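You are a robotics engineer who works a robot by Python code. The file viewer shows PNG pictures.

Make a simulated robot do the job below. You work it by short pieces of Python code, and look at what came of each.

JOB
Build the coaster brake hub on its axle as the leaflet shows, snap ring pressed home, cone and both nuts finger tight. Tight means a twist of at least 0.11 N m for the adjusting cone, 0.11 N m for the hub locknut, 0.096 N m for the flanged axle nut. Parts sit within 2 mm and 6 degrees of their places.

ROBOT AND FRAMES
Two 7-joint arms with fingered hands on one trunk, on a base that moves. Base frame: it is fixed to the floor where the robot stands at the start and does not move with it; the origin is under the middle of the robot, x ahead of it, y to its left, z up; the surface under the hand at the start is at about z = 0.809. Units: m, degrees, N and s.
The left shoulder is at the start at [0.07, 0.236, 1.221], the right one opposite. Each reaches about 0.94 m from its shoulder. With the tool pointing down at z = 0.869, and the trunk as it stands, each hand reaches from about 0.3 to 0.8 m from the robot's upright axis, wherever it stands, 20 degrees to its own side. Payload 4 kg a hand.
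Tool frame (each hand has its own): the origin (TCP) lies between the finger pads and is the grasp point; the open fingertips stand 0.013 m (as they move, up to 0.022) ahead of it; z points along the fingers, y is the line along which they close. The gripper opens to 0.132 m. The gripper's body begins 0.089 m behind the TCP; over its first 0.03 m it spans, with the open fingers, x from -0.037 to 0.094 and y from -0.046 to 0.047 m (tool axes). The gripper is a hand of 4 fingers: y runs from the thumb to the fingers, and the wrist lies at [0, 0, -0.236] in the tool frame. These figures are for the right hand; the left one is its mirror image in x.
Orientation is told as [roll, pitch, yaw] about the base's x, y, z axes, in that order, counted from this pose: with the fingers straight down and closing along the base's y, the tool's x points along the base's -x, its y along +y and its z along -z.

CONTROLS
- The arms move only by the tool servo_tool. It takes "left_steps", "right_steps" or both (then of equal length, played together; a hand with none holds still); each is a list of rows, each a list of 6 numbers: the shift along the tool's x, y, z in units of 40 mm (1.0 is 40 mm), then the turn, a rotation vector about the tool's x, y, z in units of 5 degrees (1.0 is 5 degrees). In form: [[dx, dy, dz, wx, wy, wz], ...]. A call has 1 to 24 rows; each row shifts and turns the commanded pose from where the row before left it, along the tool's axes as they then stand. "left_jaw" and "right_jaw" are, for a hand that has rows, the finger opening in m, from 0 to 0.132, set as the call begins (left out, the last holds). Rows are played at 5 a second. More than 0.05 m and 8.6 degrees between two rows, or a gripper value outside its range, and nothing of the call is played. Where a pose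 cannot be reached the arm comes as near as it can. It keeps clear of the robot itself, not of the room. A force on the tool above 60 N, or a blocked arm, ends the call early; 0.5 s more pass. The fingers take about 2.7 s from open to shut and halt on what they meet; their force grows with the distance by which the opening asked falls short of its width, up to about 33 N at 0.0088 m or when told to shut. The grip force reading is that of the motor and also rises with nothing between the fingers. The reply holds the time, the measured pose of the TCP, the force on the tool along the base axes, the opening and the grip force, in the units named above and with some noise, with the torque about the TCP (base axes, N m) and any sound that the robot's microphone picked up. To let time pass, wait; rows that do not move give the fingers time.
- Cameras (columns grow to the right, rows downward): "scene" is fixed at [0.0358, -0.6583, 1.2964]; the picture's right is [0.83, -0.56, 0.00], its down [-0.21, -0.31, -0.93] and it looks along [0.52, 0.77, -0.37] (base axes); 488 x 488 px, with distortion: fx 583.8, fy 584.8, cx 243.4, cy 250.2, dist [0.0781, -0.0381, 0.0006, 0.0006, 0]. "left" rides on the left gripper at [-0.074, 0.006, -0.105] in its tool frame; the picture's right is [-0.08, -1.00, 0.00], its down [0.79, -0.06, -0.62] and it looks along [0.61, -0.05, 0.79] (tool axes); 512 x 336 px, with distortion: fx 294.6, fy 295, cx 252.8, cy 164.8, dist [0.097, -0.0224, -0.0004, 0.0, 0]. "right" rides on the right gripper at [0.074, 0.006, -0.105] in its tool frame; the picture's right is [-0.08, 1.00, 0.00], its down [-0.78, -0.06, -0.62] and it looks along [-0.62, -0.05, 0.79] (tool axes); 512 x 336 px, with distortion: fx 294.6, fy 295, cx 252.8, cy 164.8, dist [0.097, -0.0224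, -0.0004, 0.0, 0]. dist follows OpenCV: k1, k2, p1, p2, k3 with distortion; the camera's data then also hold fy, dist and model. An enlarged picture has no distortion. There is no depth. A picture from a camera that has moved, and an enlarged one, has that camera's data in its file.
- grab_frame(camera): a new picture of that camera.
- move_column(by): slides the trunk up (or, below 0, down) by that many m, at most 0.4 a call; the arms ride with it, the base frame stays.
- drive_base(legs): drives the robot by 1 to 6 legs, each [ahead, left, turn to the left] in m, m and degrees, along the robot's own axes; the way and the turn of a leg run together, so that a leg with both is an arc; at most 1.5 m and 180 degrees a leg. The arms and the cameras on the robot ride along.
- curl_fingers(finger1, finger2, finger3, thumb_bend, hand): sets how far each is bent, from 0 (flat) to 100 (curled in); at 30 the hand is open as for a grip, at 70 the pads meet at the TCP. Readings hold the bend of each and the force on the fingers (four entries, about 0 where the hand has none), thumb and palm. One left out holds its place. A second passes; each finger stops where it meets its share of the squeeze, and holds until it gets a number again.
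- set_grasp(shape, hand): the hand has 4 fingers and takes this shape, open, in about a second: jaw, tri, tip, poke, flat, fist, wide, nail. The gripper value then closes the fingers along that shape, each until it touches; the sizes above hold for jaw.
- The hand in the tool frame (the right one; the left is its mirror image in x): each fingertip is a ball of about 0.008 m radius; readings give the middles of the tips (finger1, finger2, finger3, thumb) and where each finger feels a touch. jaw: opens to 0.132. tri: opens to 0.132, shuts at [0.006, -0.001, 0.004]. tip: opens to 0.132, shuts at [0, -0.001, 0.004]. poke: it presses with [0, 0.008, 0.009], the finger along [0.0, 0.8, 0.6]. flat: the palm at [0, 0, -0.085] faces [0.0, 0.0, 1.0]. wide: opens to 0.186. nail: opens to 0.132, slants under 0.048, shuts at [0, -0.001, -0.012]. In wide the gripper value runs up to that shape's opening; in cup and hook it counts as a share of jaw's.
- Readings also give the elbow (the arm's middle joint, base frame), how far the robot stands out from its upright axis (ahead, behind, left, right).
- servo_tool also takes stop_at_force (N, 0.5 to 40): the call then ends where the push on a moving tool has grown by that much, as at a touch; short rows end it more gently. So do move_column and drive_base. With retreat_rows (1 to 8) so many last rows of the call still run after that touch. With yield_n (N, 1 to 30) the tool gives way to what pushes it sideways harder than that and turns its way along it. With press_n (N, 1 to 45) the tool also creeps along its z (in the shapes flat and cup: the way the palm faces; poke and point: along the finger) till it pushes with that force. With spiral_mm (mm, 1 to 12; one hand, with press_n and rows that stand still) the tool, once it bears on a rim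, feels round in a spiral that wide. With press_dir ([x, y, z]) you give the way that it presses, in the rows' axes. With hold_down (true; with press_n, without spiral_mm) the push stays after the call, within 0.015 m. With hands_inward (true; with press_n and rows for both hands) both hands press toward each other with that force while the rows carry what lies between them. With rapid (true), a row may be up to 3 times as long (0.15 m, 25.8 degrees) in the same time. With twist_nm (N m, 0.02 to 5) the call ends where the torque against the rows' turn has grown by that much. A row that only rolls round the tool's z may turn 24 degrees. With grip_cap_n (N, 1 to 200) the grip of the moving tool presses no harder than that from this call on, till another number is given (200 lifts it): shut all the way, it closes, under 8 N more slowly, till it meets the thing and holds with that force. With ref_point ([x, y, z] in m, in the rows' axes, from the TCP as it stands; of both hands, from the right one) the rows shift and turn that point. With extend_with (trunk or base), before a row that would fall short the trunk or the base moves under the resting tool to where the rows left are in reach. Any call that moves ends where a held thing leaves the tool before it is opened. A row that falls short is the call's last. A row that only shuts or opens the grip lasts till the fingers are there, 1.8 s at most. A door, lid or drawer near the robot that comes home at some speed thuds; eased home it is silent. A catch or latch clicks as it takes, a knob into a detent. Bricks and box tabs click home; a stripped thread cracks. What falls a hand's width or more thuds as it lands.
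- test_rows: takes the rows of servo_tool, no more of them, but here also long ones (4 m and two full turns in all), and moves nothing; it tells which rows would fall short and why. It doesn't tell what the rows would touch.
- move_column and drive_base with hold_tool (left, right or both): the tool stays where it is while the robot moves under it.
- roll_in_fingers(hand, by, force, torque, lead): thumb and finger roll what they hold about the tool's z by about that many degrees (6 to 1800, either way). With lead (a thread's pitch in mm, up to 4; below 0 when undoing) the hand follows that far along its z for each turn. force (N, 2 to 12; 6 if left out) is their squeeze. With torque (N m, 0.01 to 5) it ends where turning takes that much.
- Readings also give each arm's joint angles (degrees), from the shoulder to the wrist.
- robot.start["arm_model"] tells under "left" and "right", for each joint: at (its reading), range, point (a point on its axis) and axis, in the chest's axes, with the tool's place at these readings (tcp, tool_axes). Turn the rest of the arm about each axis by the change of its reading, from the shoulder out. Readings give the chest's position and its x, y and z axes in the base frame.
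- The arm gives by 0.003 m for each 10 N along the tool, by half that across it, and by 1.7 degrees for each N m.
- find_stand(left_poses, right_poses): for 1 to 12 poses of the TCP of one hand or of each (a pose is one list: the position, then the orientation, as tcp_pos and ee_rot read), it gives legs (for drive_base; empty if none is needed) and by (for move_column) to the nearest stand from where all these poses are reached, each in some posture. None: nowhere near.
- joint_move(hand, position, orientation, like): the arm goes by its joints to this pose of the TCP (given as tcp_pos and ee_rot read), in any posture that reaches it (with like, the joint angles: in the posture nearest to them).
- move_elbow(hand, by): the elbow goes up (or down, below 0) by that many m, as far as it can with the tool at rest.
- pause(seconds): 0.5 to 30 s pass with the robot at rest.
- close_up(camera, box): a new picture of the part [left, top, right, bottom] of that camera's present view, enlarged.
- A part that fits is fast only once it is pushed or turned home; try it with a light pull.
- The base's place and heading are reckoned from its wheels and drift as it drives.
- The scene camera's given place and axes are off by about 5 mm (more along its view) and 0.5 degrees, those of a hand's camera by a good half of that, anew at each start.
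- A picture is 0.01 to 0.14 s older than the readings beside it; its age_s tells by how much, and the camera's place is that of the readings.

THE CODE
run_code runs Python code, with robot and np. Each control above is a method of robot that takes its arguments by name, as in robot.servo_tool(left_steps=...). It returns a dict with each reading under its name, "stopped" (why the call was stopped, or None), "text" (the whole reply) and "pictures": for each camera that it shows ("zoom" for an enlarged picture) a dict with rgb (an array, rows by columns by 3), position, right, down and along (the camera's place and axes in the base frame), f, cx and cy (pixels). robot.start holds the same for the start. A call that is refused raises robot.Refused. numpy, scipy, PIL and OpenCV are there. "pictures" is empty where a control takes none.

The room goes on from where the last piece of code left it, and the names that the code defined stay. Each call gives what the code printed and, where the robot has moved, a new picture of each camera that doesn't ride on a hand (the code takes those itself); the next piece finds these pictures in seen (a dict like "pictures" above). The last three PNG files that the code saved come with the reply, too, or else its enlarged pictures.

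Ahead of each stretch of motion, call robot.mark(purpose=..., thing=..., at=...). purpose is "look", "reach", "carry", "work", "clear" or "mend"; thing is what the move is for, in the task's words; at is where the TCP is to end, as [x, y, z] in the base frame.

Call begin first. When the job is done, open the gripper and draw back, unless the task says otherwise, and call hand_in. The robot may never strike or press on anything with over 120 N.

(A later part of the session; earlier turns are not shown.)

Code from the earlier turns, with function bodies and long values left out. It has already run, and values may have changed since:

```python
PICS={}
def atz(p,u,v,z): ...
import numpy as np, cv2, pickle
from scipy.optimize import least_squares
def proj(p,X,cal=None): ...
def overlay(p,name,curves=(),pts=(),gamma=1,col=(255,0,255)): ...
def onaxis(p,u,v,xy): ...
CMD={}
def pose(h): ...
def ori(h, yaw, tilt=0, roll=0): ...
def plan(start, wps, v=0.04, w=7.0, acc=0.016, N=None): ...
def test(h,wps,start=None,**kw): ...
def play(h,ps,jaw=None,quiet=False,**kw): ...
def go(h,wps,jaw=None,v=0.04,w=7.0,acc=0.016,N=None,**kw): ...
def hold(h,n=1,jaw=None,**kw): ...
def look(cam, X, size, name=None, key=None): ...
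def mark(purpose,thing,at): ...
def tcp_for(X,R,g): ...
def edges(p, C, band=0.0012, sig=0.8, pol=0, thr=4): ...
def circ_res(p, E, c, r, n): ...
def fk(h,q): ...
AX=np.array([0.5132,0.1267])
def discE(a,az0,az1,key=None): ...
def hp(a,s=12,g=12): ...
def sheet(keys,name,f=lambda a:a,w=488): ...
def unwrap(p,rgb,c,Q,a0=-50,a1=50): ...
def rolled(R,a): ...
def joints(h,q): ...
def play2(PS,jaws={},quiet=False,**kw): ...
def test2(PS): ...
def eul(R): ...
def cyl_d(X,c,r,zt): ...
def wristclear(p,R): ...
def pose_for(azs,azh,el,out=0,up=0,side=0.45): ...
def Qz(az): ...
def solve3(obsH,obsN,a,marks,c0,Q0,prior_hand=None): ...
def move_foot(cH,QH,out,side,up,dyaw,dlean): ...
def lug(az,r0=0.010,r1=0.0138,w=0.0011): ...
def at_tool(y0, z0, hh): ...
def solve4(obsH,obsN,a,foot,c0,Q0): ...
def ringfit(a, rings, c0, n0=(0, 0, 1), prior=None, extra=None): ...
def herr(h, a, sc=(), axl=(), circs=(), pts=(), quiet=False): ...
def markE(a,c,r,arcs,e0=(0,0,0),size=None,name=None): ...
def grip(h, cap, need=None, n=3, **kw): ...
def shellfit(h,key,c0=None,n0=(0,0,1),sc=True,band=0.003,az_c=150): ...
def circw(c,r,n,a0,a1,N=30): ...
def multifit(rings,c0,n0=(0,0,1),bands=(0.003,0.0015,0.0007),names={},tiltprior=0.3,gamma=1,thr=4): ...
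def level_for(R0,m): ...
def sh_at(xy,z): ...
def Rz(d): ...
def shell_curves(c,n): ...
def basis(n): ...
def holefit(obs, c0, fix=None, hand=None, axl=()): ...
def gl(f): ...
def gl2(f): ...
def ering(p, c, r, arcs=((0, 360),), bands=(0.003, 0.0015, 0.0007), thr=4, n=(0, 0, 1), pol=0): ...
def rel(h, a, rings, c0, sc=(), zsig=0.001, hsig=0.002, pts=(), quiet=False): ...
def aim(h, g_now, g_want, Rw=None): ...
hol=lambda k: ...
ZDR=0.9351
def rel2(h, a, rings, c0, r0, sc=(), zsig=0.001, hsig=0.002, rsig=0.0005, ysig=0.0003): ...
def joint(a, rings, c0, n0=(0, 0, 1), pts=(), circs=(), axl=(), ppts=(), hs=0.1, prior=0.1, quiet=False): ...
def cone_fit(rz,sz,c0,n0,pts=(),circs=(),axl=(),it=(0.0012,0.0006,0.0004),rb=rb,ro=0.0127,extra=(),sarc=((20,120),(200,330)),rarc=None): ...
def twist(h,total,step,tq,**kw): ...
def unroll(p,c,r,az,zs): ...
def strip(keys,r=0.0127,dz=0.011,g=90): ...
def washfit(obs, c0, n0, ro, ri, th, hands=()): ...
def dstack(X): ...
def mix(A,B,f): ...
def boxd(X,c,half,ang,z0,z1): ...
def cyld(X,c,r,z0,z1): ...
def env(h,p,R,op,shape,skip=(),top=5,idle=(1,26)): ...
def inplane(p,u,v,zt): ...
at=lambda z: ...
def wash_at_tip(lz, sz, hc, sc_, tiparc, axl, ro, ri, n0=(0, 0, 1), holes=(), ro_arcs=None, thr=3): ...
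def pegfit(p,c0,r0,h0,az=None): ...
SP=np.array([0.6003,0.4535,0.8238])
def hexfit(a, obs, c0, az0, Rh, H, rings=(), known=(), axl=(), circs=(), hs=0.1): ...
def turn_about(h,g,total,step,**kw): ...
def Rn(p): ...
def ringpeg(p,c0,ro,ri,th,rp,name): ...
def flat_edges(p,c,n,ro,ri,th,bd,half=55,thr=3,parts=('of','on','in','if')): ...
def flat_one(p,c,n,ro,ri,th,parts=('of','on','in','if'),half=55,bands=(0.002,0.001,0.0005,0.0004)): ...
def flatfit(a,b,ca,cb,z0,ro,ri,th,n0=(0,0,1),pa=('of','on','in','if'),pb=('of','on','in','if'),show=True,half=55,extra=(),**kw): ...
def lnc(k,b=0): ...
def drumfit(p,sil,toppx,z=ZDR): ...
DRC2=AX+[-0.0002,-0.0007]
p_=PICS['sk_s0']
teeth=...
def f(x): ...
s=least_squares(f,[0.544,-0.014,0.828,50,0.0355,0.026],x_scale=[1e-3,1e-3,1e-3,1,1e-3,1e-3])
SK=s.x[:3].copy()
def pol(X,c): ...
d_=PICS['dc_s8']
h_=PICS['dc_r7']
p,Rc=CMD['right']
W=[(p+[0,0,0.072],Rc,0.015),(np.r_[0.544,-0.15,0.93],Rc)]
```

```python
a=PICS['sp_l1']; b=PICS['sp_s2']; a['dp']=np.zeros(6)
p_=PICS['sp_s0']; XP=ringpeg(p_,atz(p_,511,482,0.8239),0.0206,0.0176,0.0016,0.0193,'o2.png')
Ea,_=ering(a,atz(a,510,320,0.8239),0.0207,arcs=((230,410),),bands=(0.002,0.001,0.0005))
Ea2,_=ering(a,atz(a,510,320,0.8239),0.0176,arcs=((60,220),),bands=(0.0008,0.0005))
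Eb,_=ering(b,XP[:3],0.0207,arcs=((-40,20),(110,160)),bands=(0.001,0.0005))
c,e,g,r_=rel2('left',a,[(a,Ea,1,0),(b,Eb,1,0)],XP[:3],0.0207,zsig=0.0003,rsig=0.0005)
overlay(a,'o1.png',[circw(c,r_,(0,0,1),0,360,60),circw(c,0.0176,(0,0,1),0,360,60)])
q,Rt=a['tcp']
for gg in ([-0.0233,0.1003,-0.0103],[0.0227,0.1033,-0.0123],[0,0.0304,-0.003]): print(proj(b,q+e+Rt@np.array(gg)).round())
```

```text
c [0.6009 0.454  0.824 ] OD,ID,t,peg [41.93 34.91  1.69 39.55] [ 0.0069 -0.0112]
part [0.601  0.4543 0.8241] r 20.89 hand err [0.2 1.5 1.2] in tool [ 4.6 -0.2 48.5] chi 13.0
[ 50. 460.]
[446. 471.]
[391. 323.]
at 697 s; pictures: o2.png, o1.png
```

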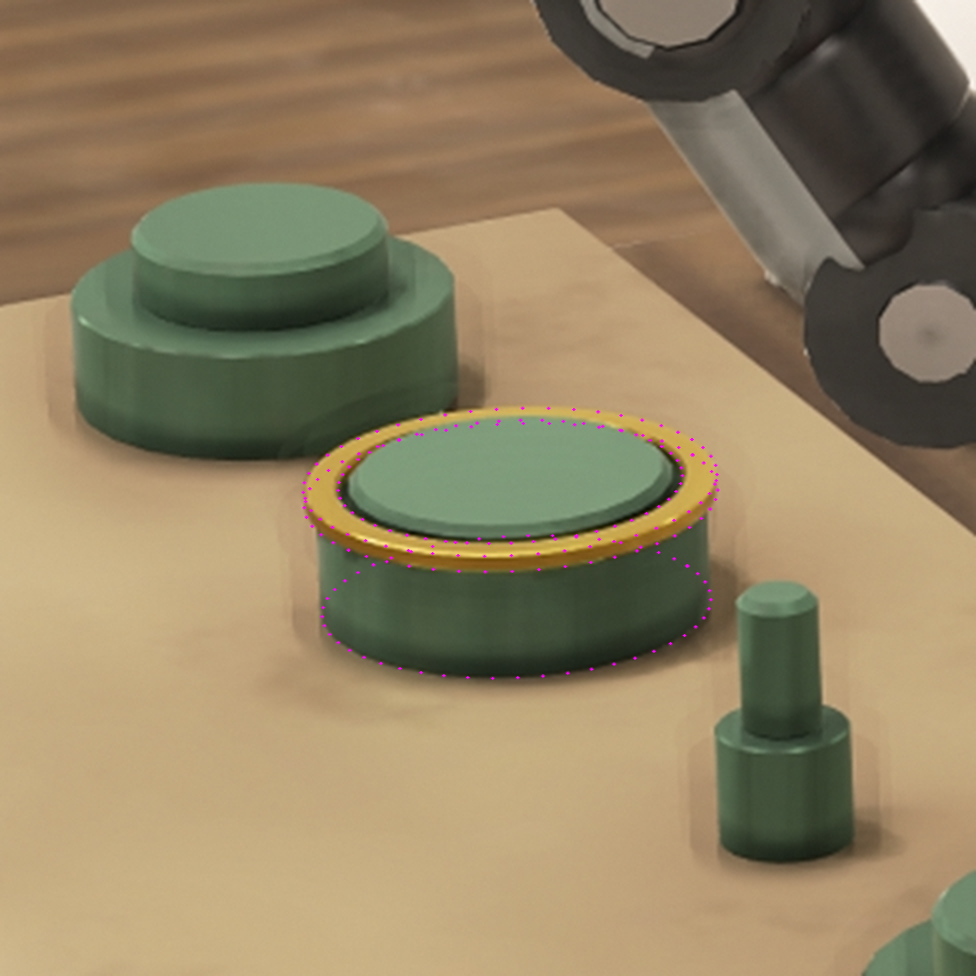

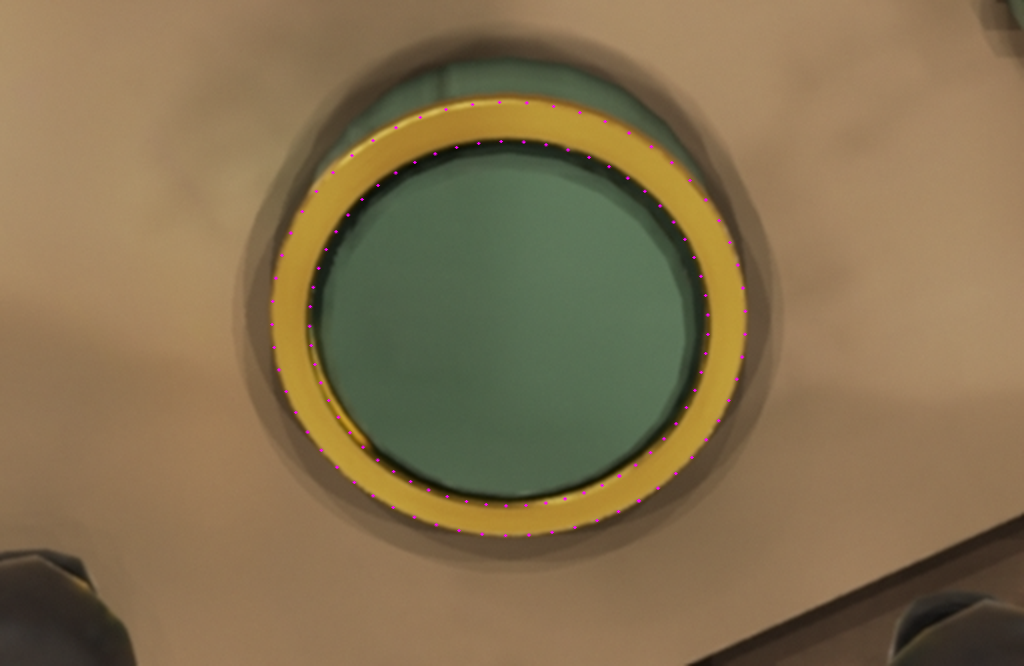

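```python
SP=np.array([0.601,0.4543,0.8240])
mark('reach','spacer ring',np.r_[SP[:2],0.818])
p,Rc=CMD['left']; Rt=pose('left')[1]
pt=p+Rt@(g-np.array([0,-0.0004,-0.0056])); d=pt-p; print(d*1000)
r=play('left',[(p+np.r_[d[:2]*min(1,f*1.6),d[2]*f],Rc) for f in (0.1,0.3,0.55,0.75,0.88,0.96,1)])
a=look('left',SP,0.09,'a.png','sp_l2')
b=look('scene',SP+[0,0,0.005],0.10,'b.png','sp_s3')
```

```text
[  2.8456  -2.5633 -54.1745]
t=698.9 left pos [0.6019, 0.4525, 0.8183] rot [-0.1, -0.8, 140.3] F [0.0, -0.4, -0.1] M [-0.01, -0.02, 0.05] open 0.0471 grip 0.1 ff [0.0, 0.0, 0.1, 0.0, 0.0, 0.0] stopped None
   tips [[-0.0233, 0.1003, -0.0103], [0.0001, 0.0304, -0.0113], [0.0227, 0.1033, -0.0123], [0.0, -0.0324, -0.0121]] bend [2.0, 60.0, 1.0, 42.0] q [98.2, 44.9, -126.2, 65.5, -64.7, 17.1, -17.3]
   meas-cmd mm [-1.2  1.6  0.5] deg [0.59 0.55 0.3 ]
    ["left joints allow a turn about the tool's z of: [160.0, -200.0]"]
at 699 s; pictures: scene, a.png, b.png
```

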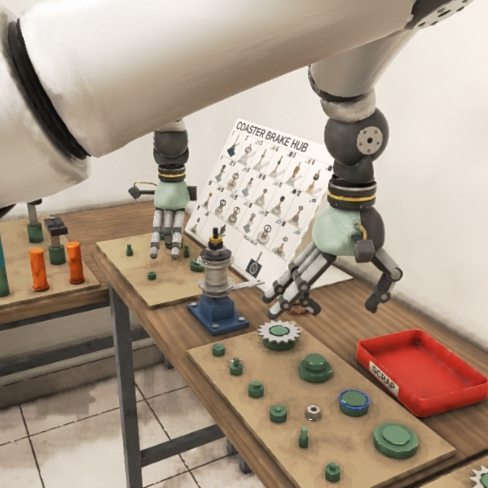

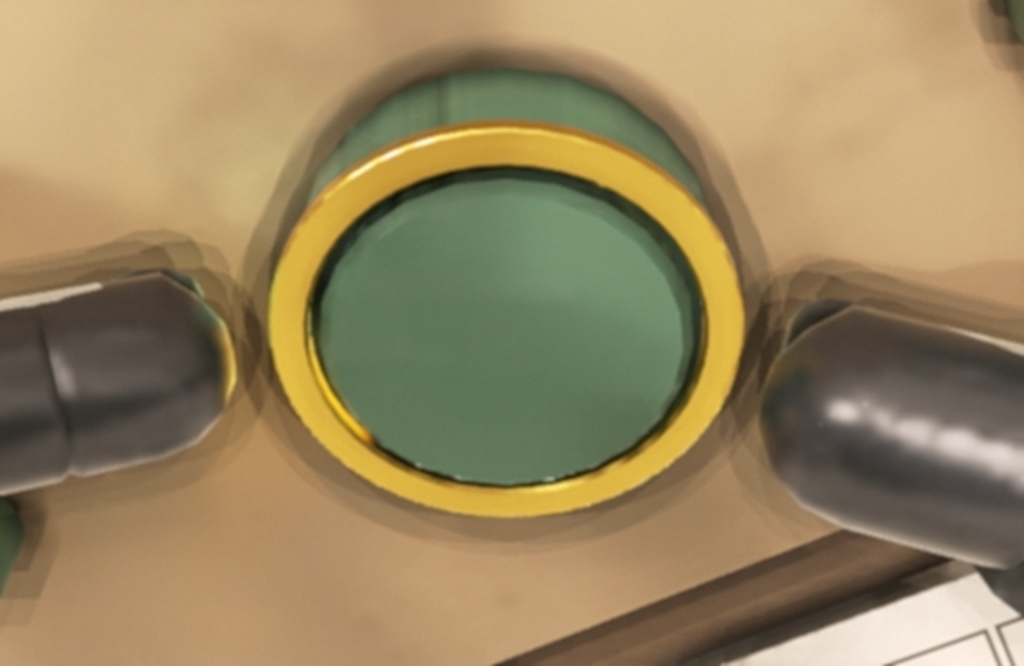

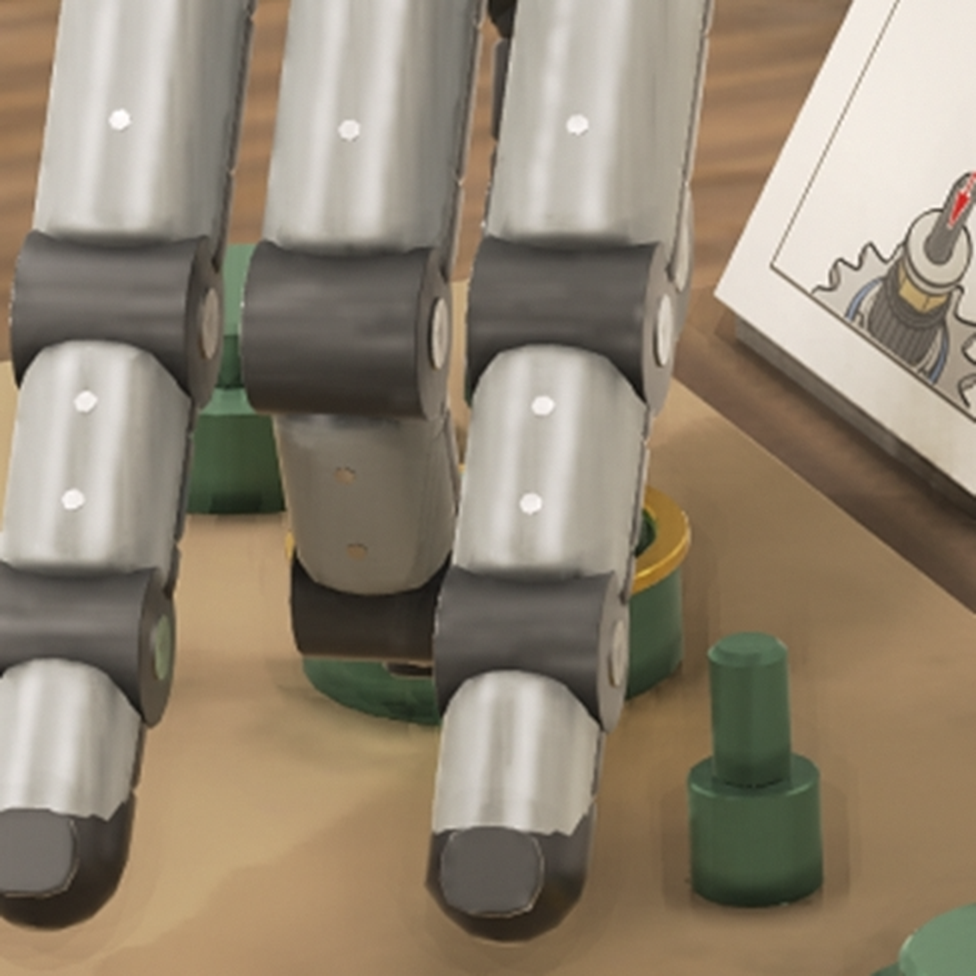

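```python
a=PICS['sp_l2']; b=PICS['sp_s3']; a['dp']=np.zeros(6)
RA,cA,nA=flat_one(a,atz(a,508,325,SP[2]),(0,0,1),0.02095,0.0176,0.0017,parts=('of','on','in'),half=80)
q,Rt=a['tcp']; print('in tool by size',(Rt.T@(cA-q)*1000).round(1),nA.round(3),'hand err',((SP-cA)*1000).round(1))
e=SP-cA
for gg in ([0,0.035,-0.0033],[0,0.0304,-0.0033],[0.0227,0.1033,-0.0123]): print(proj(b,q+e+Rt@np.array(gg)).round(),proj(b,q+Rt@np.array(gg)).round())
print('tips in picture',[inplane(a,*u,z)*1000 for u,z in (((237,365),-0.011),((761,410),-0.0121))])
```

```text
in tool by size [-0.3 -0.4 -5. ] [-0.004 -0.002  1.   ] hand err [-1.   1.3  0.7]
[419. 675.] [434. 683.]
[429. 658.] [443. 666.]
[497. 861.] [513. 870.]
tips in picture [array([ -0.5898,  22.2637, -11.    ]), array([ -0.0413, -22.3711, -12.1   ])]
at 699 s; pictures: none, as the robot has not moved
```

```python
print(grip('left',5,n=2))
a=look('left',SP,0.09,'a.png','sp_l3')
```

```text
t=700.4 left pos [0.6019, 0.4524, 0.8186] rot [-0.1, -0.8, 140.3] F [0.3, 0.1, 0.9] M [-0.01, -0.01, 0.01] open 0.0337 grip 4.9 ff [0.0, 4.6, 0.0, 0.0, 6.5, 0.0] stopped None
   tips [[-0.0227, 0.0888, -0.0024], [0.0004, 0.0242, -0.0113], [0.0228, 0.0921, -0.004], [0.0003, -0.0286, -0.0131]] bend [13.0, 65.0, 11.0, 45.0] q [98.2, 44.9, -126.2, 65.5, -64.7, 17.2, -17.3]
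   meas-cmd mm [-1.2  1.5  0.8] deg [0.59 0.55 0.3 ]
    ["left joints allow a turn about the tool's z of: [160.0, -200.0]"]
touch [None, [-0.0021, 0.0186, -0.0043], None, [-0.0007, -0.0217, -0.0049]]
True
at 700 s; pictures: scene, a.png
```

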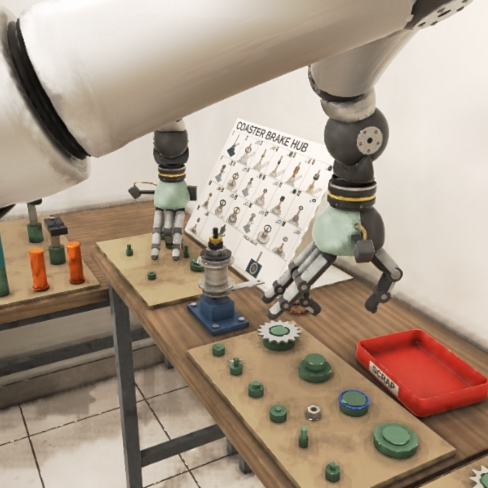

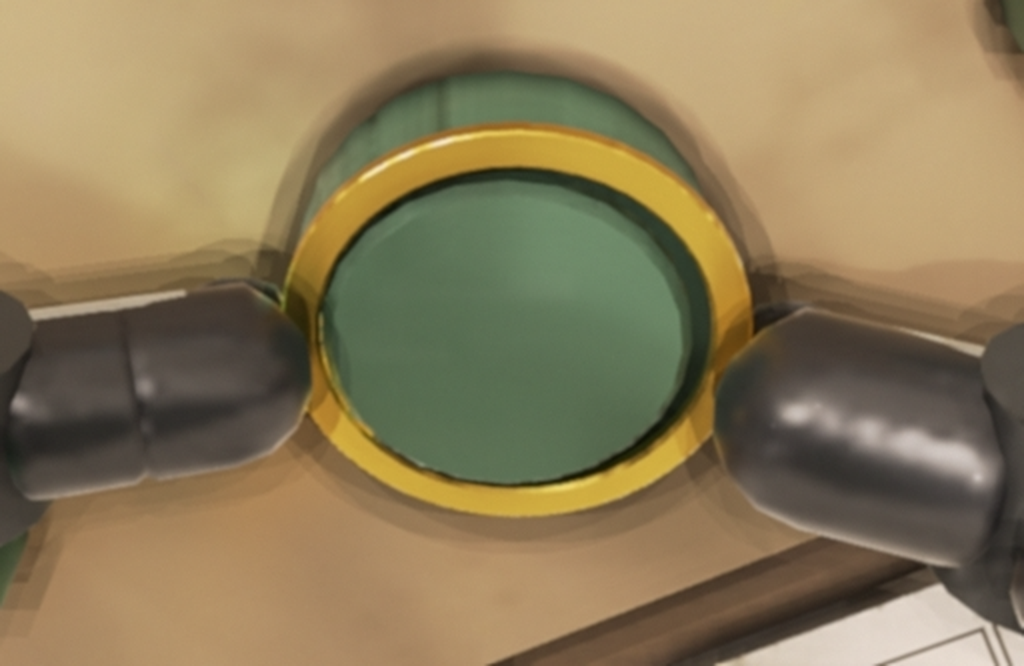

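```python
mark('carry','spacer ring',np.r_[AX,0.925])
p,Rc=CMD['left']
r=play('left',[(p+[0,0,z],Rc) for z in (0.002,0.006,0.013,0.021,0.029,0.035)])
X=pose('left')[0]+[0,0,0.005]
a=look('left',X,0.09,'a.png','sp_l4')
a['dp']=np.zeros(6)
RA,cA,nA=flat_one(a,X,(0,0,1),0.02095,0.0176,0.0017,half=60,bands=(0.003,0.002,0.001,0.0005,0.0004))
q,Rt=a['tcp']; gP=Rt.T@(cA-q); print('in tool by size',(gP*1000).round(1),nA.round(3))
overlay(a,'a.png',[circw(cA,0.02095,nA,0,360,60),circw(cA,0.0176,nA,0,360,60)])
```

```text
t=702.0 left pos [0.601, 0.4521, 0.8526] rot [-0.1, -0.8, 140.3] F [-0.1, 0.2, 0.5] M [0.02, -0.01, -0.02] open 0.0333 grip 4.8 ff [0.0, 4.3, 0.0, 0.0, 7.0, 0.1] stopped None
   tips [[-0.0224, 0.0876, -0.0003], [0.0004, 0.0242, -0.0113], [0.0222, 0.0882, -0.0007], [0.0003, -0.0286, -0.0131]] bend [15.0, 65.0, 16.0, 45.0] q [102.3, 46.2, -125.6, 67.6, -68.7, 17.4, -17.8]
   meas-cmd mm [-2.1  1.2 -0.2] deg [0.59 0.55 0.3 ]
    ["left joints allow a turn about the tool's z of: [160.0, -200.0]"]
in tool by size [ 0.1 -1.3 -4.1] [-0.007 -0.022  1.   ]
at 702 s; pictures: scene, a.png
```

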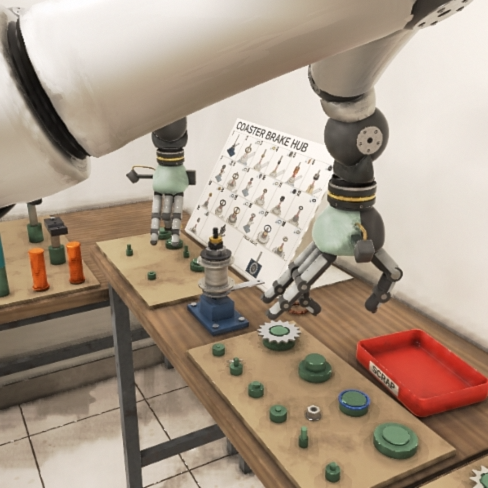

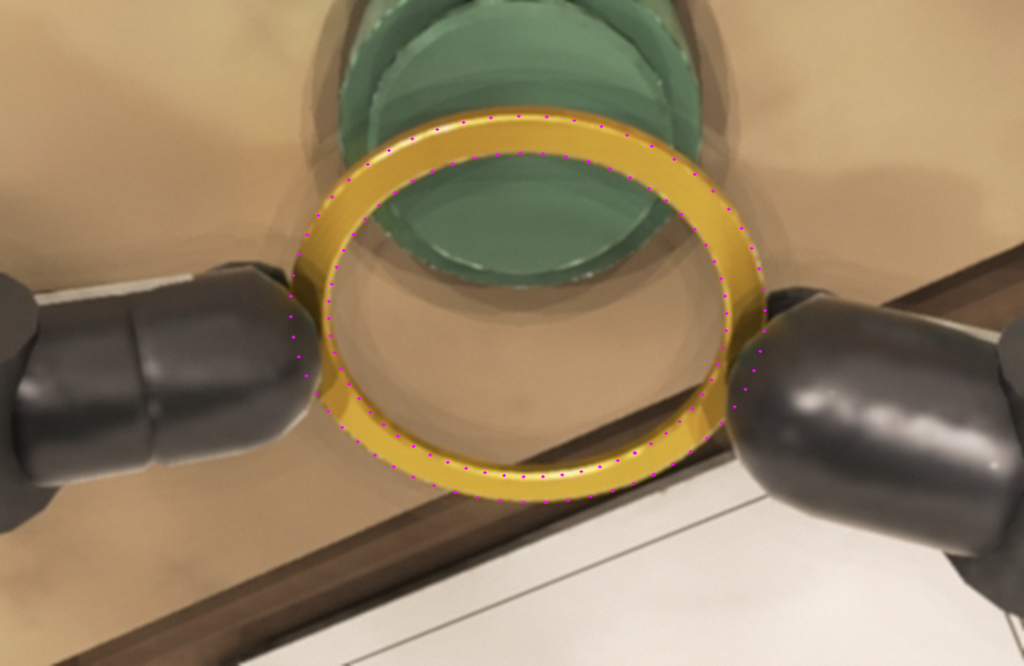

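```python
Rs2=ori('left',236)
pt=tcp_for(np.r_[DRC2,0.950],Rs2,gP)+[0,-0.0005,0.001]
p,Rc=CMD['left']
W=[(np.r_[p[0]-0.015,p[1]-0.04,0.94],ori('left',160),0.05),(np.r_[pt[0]+0.015,pt[1]+0.08,0.995],ori('left',230),0.03),(np.r_[pt[:2],0.992],Rs2,0.010),(pt,Rs2)]
print(test('left',W)['text'][:30])
ps=plan(CMD['left'],W,v=0.03,acc=0.010); print(len(ps))
print(sorted((env('left',q,Rq,0.034,'nail',top=1,idle=(16,))[0],i) for i,(q,Rq) in enumerate(ps[:-3]))[:3])
r=go('left',W,v=0.03,acc=0.010)
a=look('left',np.r_[AX,0.945],0.085,'a.png','sp_l5')
b=look('scene',np.r_[AX,0.942],0.075,'b.png','sp_s5')
```

```text
every row is in reach
left fingertips at the last pose, as now bent (base frame): [[0.576, 0.056, 0.944], [0.535, 0.111, 0.954], [0.601, 0.095, 0.944], [0.492, 0.14, 0.956]]
every row is in reach
left fin
21
[((24.9, 'axle', 'th'), 17), ((30.9, 'leaf', 'th'), 0), ((31.1, 'axle', 'f2'), 16)]
t=707.4 left pos [0.5151, 0.1248, 0.9442] rot [-0.8, 0.0, -123.8] F [0.4, 0.9, -0.3] M [0.01, -0.03, -0.01] open 0.0329 grip 6.1 ff [0.1, 4.7, 0.0, 0.0, 9.0, 0.0] stopped None
   tips [[-0.0225, 0.0885, -0.0009], [-0.0004, 0.0228, -0.0113], [0.0227, 0.0827, 0.0017], [-0.0002, -0.0299, -0.0119]] bend [14.0, 66.0, 22.0, 45.0] q [116.0, 24.6, -119.3, 104.6, -67.4, 18.8, 133.7]
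   meas-cmd mm [ 1.1  0.1 -2.7] deg [0.45 0.66 0.2 ]
    ["left joints allow a turn about the tool's z of: [310.0, -40.0]"]
at 707 s; pictures: scene, a.png, b.png
```

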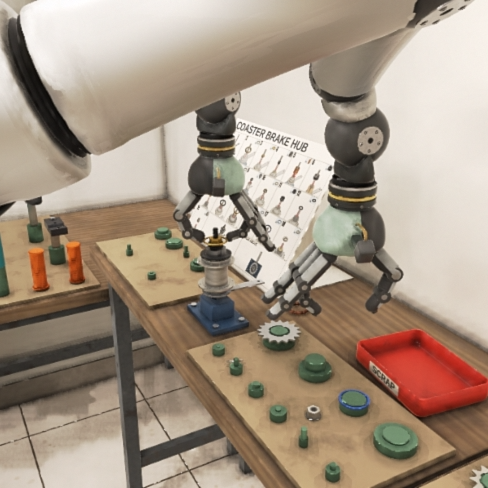

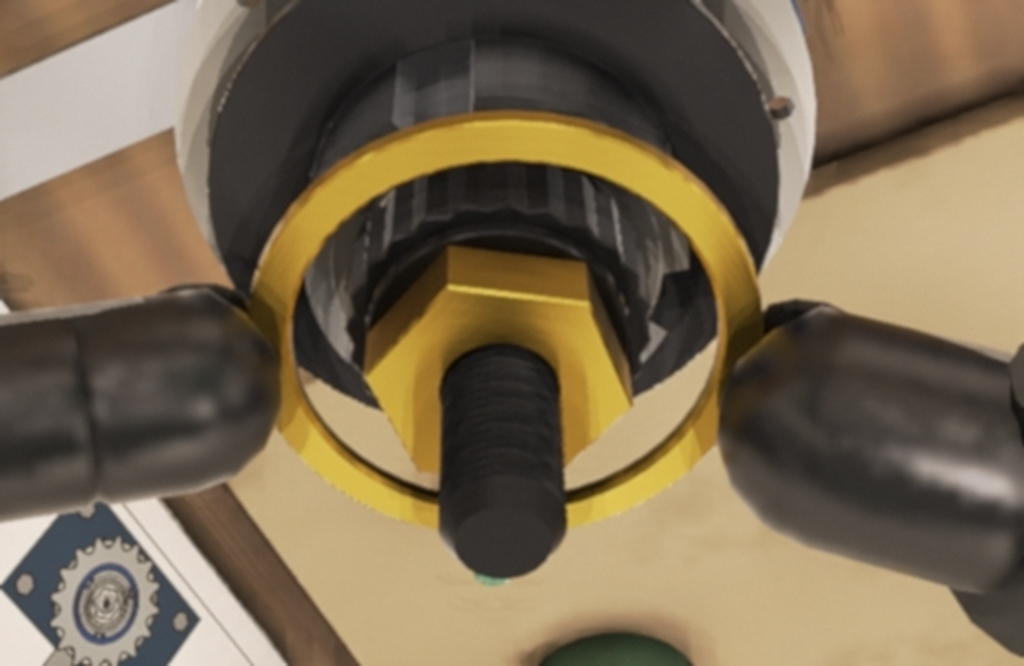

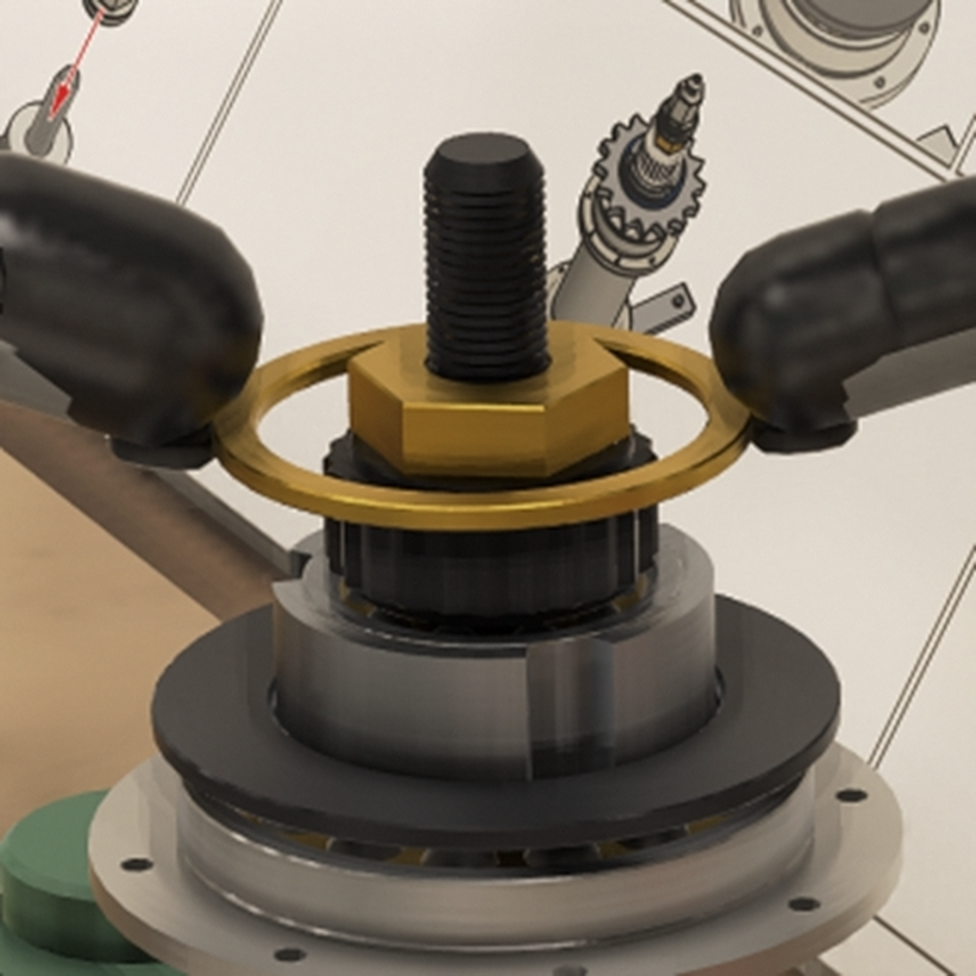

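```python
a=PICS['sp_l5']; b=PICS['sp_s5']
def drum_auto(p,c0,name=None):
    v=p['position'][:2]-c0; az=np.degrees(np.arctan2(v[1],v[0])); c=np.array(c0,float)
    for bd in (0.0008,0.0004):
        E=np.vstack([edges(p,circw(np.r_[c,ZDR],0.0171,(0,0,1),az+a0,az+a1),bd,thr=2.5)[0] for a0,a1 in ((-85,0),(40,100))])
        s=least_squares(lambda x:circ_res(p,E,np.r_[c+x/1000,ZDR],0.0171,(0,0,1))*1000,np.zeros(2),loss='cauchy',f_scale=0.1); c=c+s.x/1000
    print('drum auto',((c-AX)*1000).round(2),len(E)); return c
d1=drum_auto(b,DRC2)
d2=drumfit(b,[((273,620),-1),((275,690),-1),((715,600),1),((718,680),1)],[(275,600),(310,628),(360,646),(440,657),(500,658),(526,657),(616,642),(670,623),(705,600)])
DRC2=(d1+d2)/2
pts=[(lnc(0),447,285),(lnc(1),364,372),(lnc(4),633,404),(lnc(5),589,301),(lnc(0,1),448,246),(lnc(5,1),586,262),(hol(3),780,107)]
c,n,gP,mP,e=flatfit(a,b,(505,330),(483,410),0.949,0.02095,0.0176,0.0017,pts=pts,pa=('on','in','if'),pb=('on','in'),extra=[circw(np.r_[DRC2,ZDR],0.0171,(0,0,1),0,360,60)],half=70)
print('to drum',(DRC2-c[:2])*1000,'top over drum',(c[2]-ZDR)*1000)
```

```text
drum auto [-0.05 -0.12] 59
drum [-0.03 -0.13  0.03] 0.09
top-TIP [ -1.3  -1.1 -20.8] n [-0.008  0.008  1.   ] tilt 0.6 hand [-1.3 -0.   0.6] in tool [-0.4 -2.1 -4.6] [ 0.002 -0.025 -1.   ] maxres 0.29
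to drum [1.291  0.9951] top over drum 14.329728951778641
at 707 s; pictures: o1.png, o2.png
```

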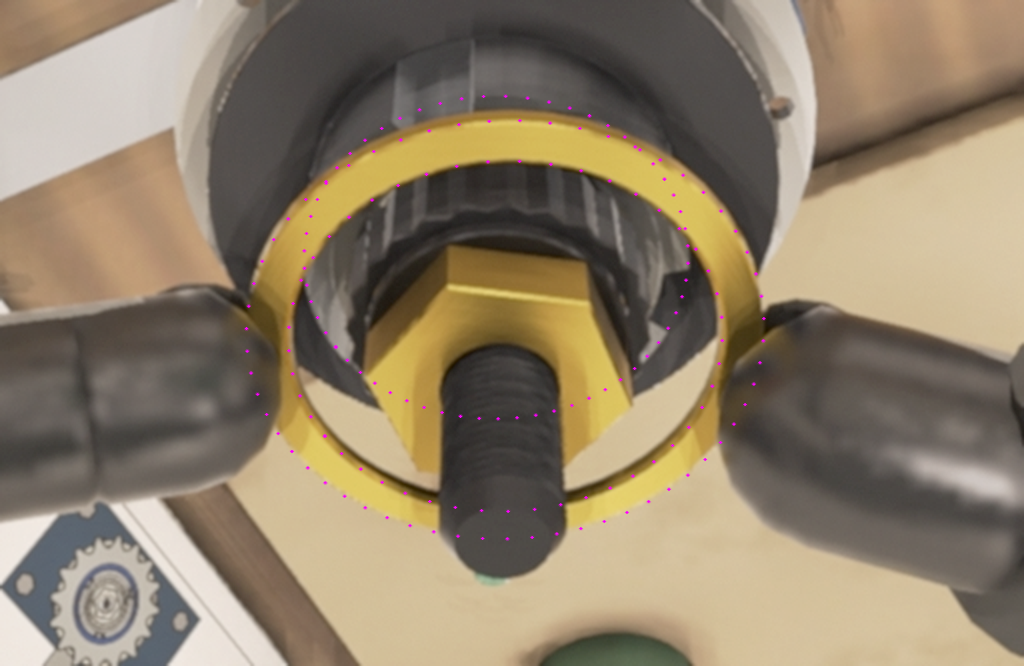

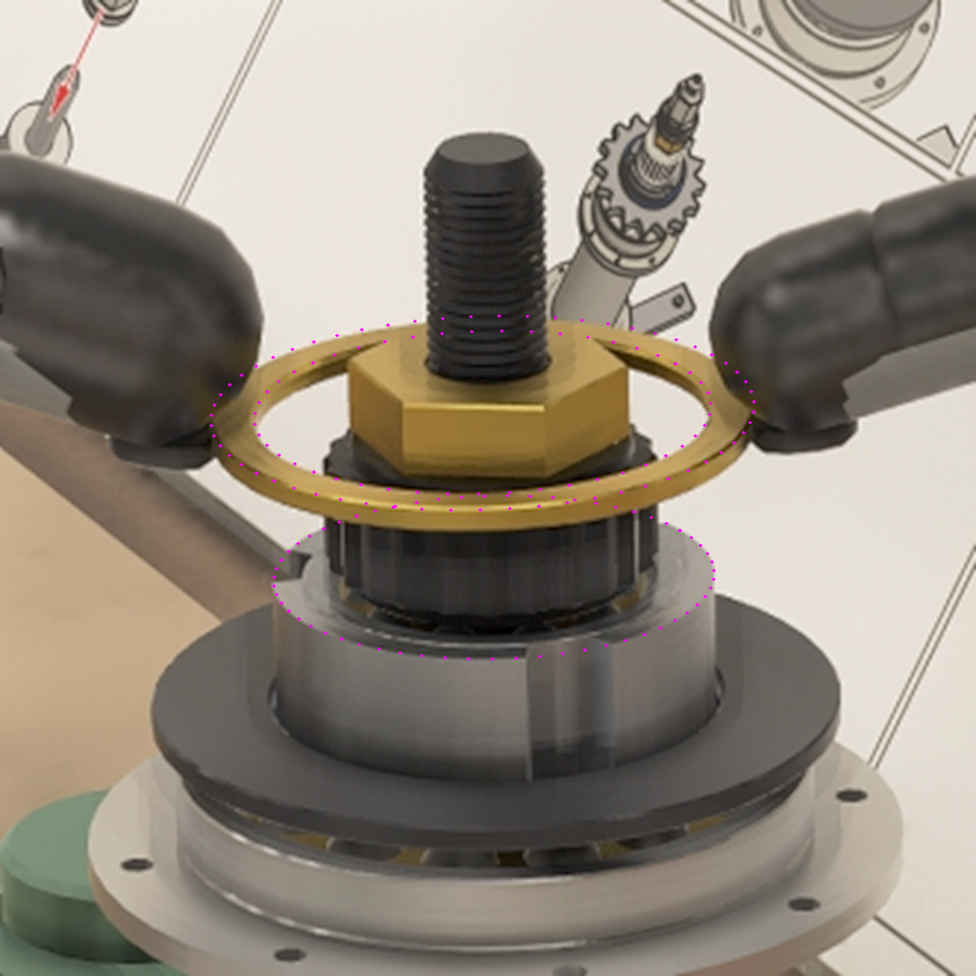

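```python
def arcs_px(p,c,n,r,d,arcs,bd,thr=3):
    v=p['position']-c; az=np.degrees(np.arctan2(v[1],v[0])); n=np.array(n,float)
    px=[edges(p,circw(c-n*d,r,n,az+a0,az+a1),bd,thr=thr)[0] for a0,a1 in arcs]; px=[x for x in px if len(x)]
    return np.vstack(px) if px else np.zeros((0,2))
a['dp']=np.zeros(6)
RG=[(a,np.array([(300,452),(330,480),(370,504),(410,519),(435,524),(570,525),(610,515),(655,494),(690,467),(712,440)],float),0.02095,0),
    (a,np.array([(262,272),(300,198),(360,151),(430,121),(510,110),(590,121),(660,151),(715,198),(752,258)],float),0.02095,0.0017),
    (a,np.array([(294,300),(322,238),(370,195),(440,169),(510,161),(580,171),(650,203),(700,260),(717,320)],float),0.0176,0),
    (a,np.array([(305,390),(340,440),(385,472),(435,489),(570,491),(620,474),(670,437),(705,385)],float),0.0176,0.0017),
    (b,np.array([(218,462),(260,492),(330,517),(400,527),(480,530),(560,523),(640,506),(700,482),(745,445)],float),0.02095,0.0017),
    (b,np.array([(258,425),(290,459),(350,480),(420,489),(490,490),(560,484),(630,469),(685,444),(708,412)],float),0.0176,0),
    (b,np.array([(262,368),(300,349),(350,334),(410,323),(560,320),(620,329),(670,342),(710,360)],float),0.02095,0)]
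c,n,gP,mP,e=joint(a,RG,c,n,pts=pts)
print('to drum',(DRC2-c[:2])*1000,'top over drum',(c[2]-ZDR)*1000)
cv=[circw(c,0.0176,n,0,360,48),circw(c,0.02095,n,0,360,60),circw(np.r_[DRC2,ZDR],0.0171,(0,0,1),0,360,60),circw(np.r_[DRC2,0.9247],0.0171,(0,0,1),150,330,30)]
overlay(a,'o1.png',cv,gamma=0.6); overlay(b,'o2.png',cv,gamma=0.75)
```

```text
top-TIP [ -1.4  -1.2 -20.8] n [0.001 0.015 1.   ] tilt 0.9 hand [-1.5 -0.4  1.3] in tool [-0.  -2.1 -3.9] [ 0.013 -0.021 -1.   ] maxres 0.61
to drum [1.3621 1.0382] top over drum 14.312696224019316
at 707 s; pictures: o1.png, o2.png
```

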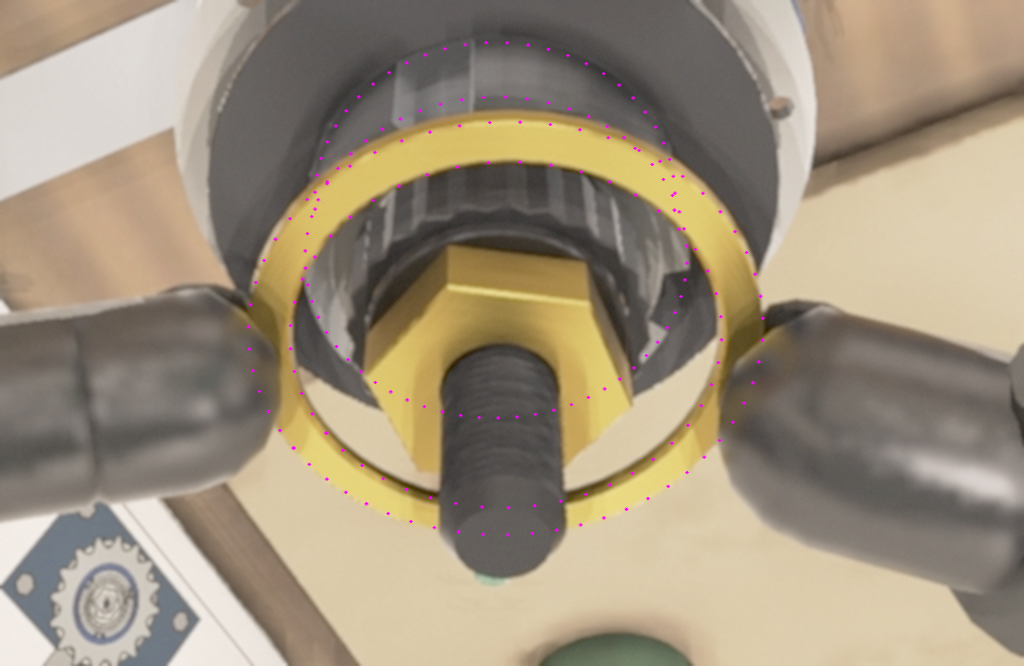

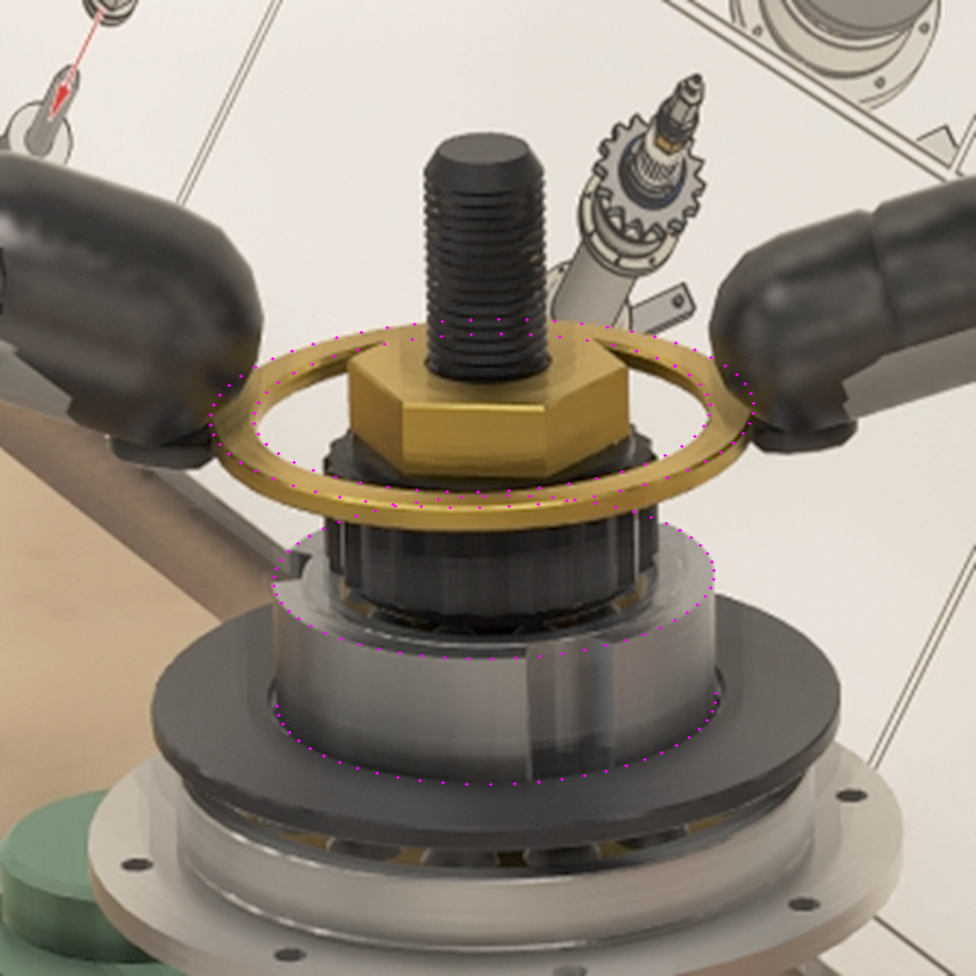

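```python
p,Rc=CMD['left']; d=np.array([0.0013,0.001,-0.0112])
r=play('left',[(p+np.r_[d[:2]*min(1,f*2),d[2]*f],Rc) for f in (0.2,0.5,0.75,0.92,1)])
a=look('left',np.r_[AX,0.94],0.075,'a.png','sp_l6')
b=look('scene',np.r_[AX,0.938],0.07,'b.png','sp_s6')
```

```text
t=708.9 left pos [0.5159, 0.1256, 0.9329] rot [-0.8, 0.0, -123.8] F [-1.2, -1.2, 0.0] M [-0.04, -0.03, -0.01] open 0.0331 grip 5.0 ff [0.0, 4.6, 0.0, 0.1, 8.7, 0.1] stopped None
   tips [[-0.0225, 0.0885, -0.0009], [-0.0004, 0.0228, -0.0113], [0.0227, 0.0807, 0.0008], [-0.0006, -0.0293, -0.0123]] bend [14.0, 66.0, 23.0, 45.0] q [114.7, 24.4, -119.7, 104.1, -66.9, 17.7, 133.3]
   meas-cmd mm [ 0.6 -0.1 -2.8] deg [0.45 0.66 0.2 ]
    ["left joints allow a turn about the tool's z of: [310.0, -40.0]"]
at 709 s; pictures: scene, a.png, b.png
```

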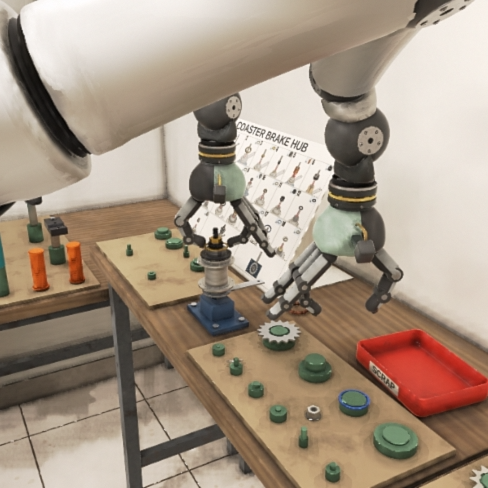

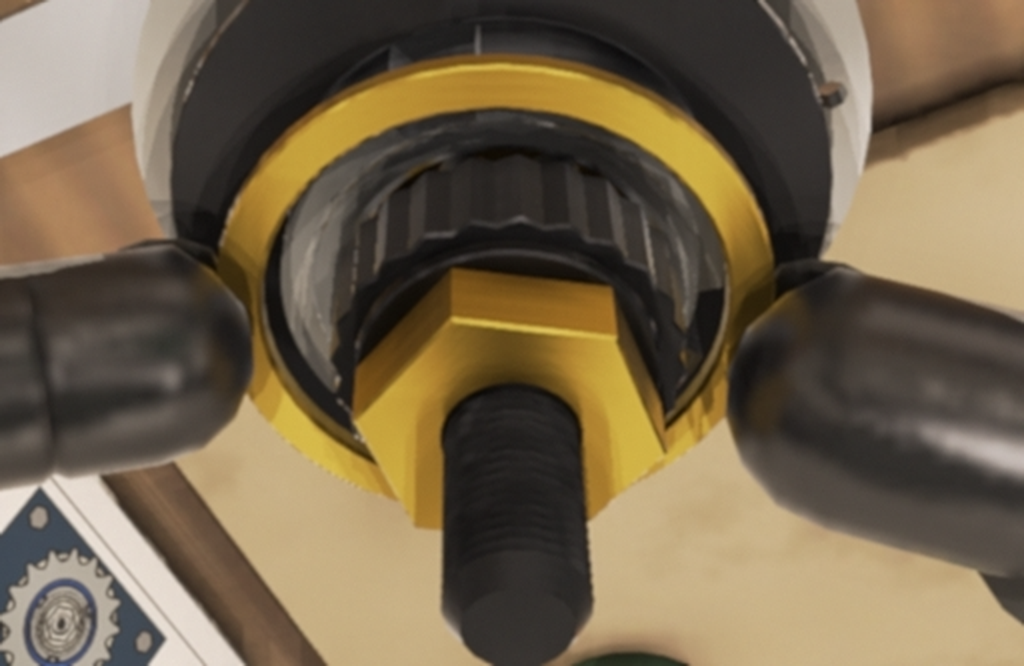

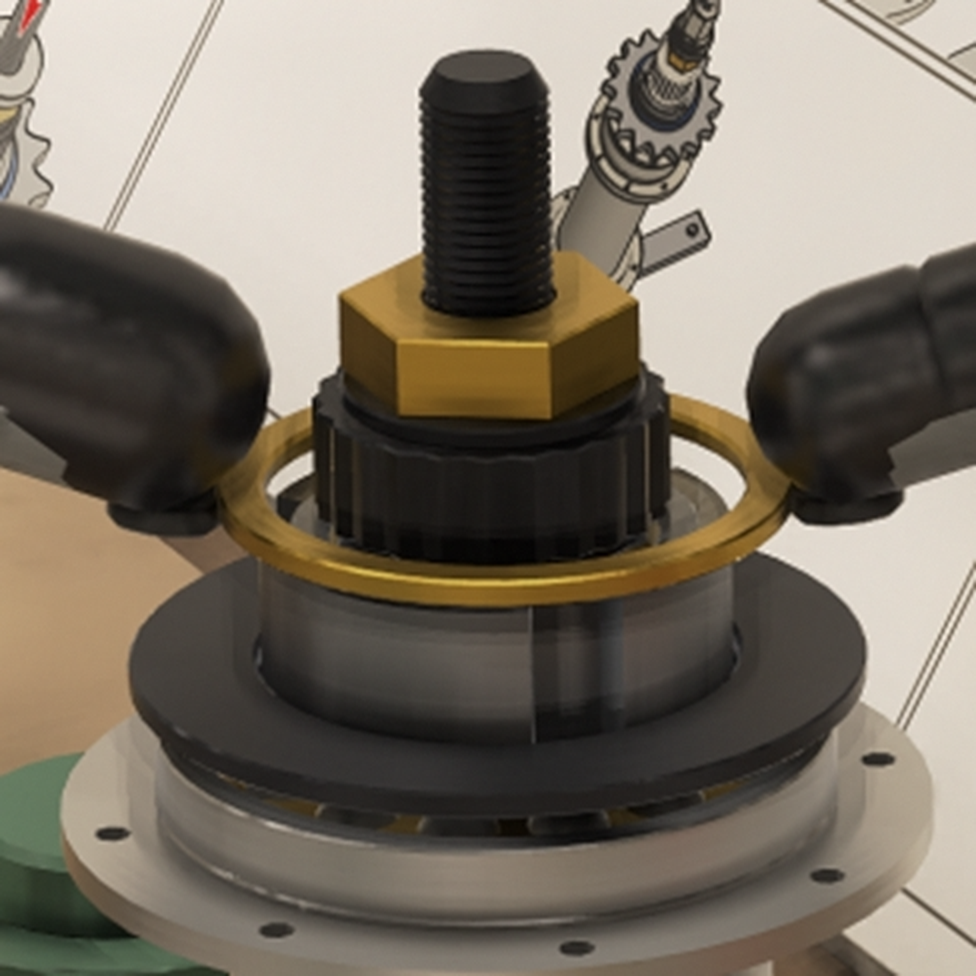

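```python
a=PICS['sp_l6']; b=PICS['sp_s6']; a['dp']=np.zeros(6)
A_=lambda *x: np.array(x,float)
RG=[(a,A_((250,400),(280,433),(330,470),(385,496),(615,497),(660,470),(700,440),(725,412)),0.02095,0),
    (a,A_((222,235),(255,163),(320,106),(400,69),(500,54),(600,70),(680,110),(740,175),(771,245)),0.02095,0.0017),
    (a,A_((266,270),(295,200),(350,152),(420,118),(500,108),(580,121),(650,153),(705,210),(727,270)),0.0176,0),
    (b,A_((225,530),(270,566),(340,592),(420,604),(500,606),(580,600),(660,584),(730,556),(778,522)),0.02095,0.0017),
    (b,A_((265,490),(295,526),(360,553),(430,565),(505,567),(580,561),(650,546),(715,518),(747,480)),0.0176,0),
    (b,A_((268,425),(310,406),(672,395),(712,406),(745,420)),0.02095,0)]
pts=[(lnc(0),451,317),(lnc(1),354,417),(lnc(4),666,454),(lnc(5),615,338),(lnc(0,1),452,268),(lnc(5,1),613,287),(hol(3),833,93)]
c,n,gP,mP,e=joint(a,RG,np.r_[DRC2,0.938],n,pts=pts)
print('to drum',(DRC2-c[:2])*1000,'top over drum',(c[2]-ZDR)*1000)
cv=[circw(c,0.0176,n,0,360,48),circw(c,0.02095,n,0,360,60),circw(np.r_[DRC2,ZDR],0.0171,(0,0,1),0,360,60),circw(np.r_[DRC2,0.9247],0.0171,(0,0,1),150,330,30)]
overlay(a,'o1.png',cv,gamma=0.6); overlay(b,'o2.png',cv,gamma=0.75)
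```

```text
top-TIP [  0.5  -0.7 -31.5] n [0.006 0.01  1.   ] tilt 0.7 hand [-0.6 -0.5  1.6] in tool [-0.1 -1.8 -4.2] [ 0.012 -0.015 -1.   ] maxres 0.43
to drum [-0.5747  0.6005] top over drum 3.576276769476472
at 709 s; pictures: o1.png, o2.png
```

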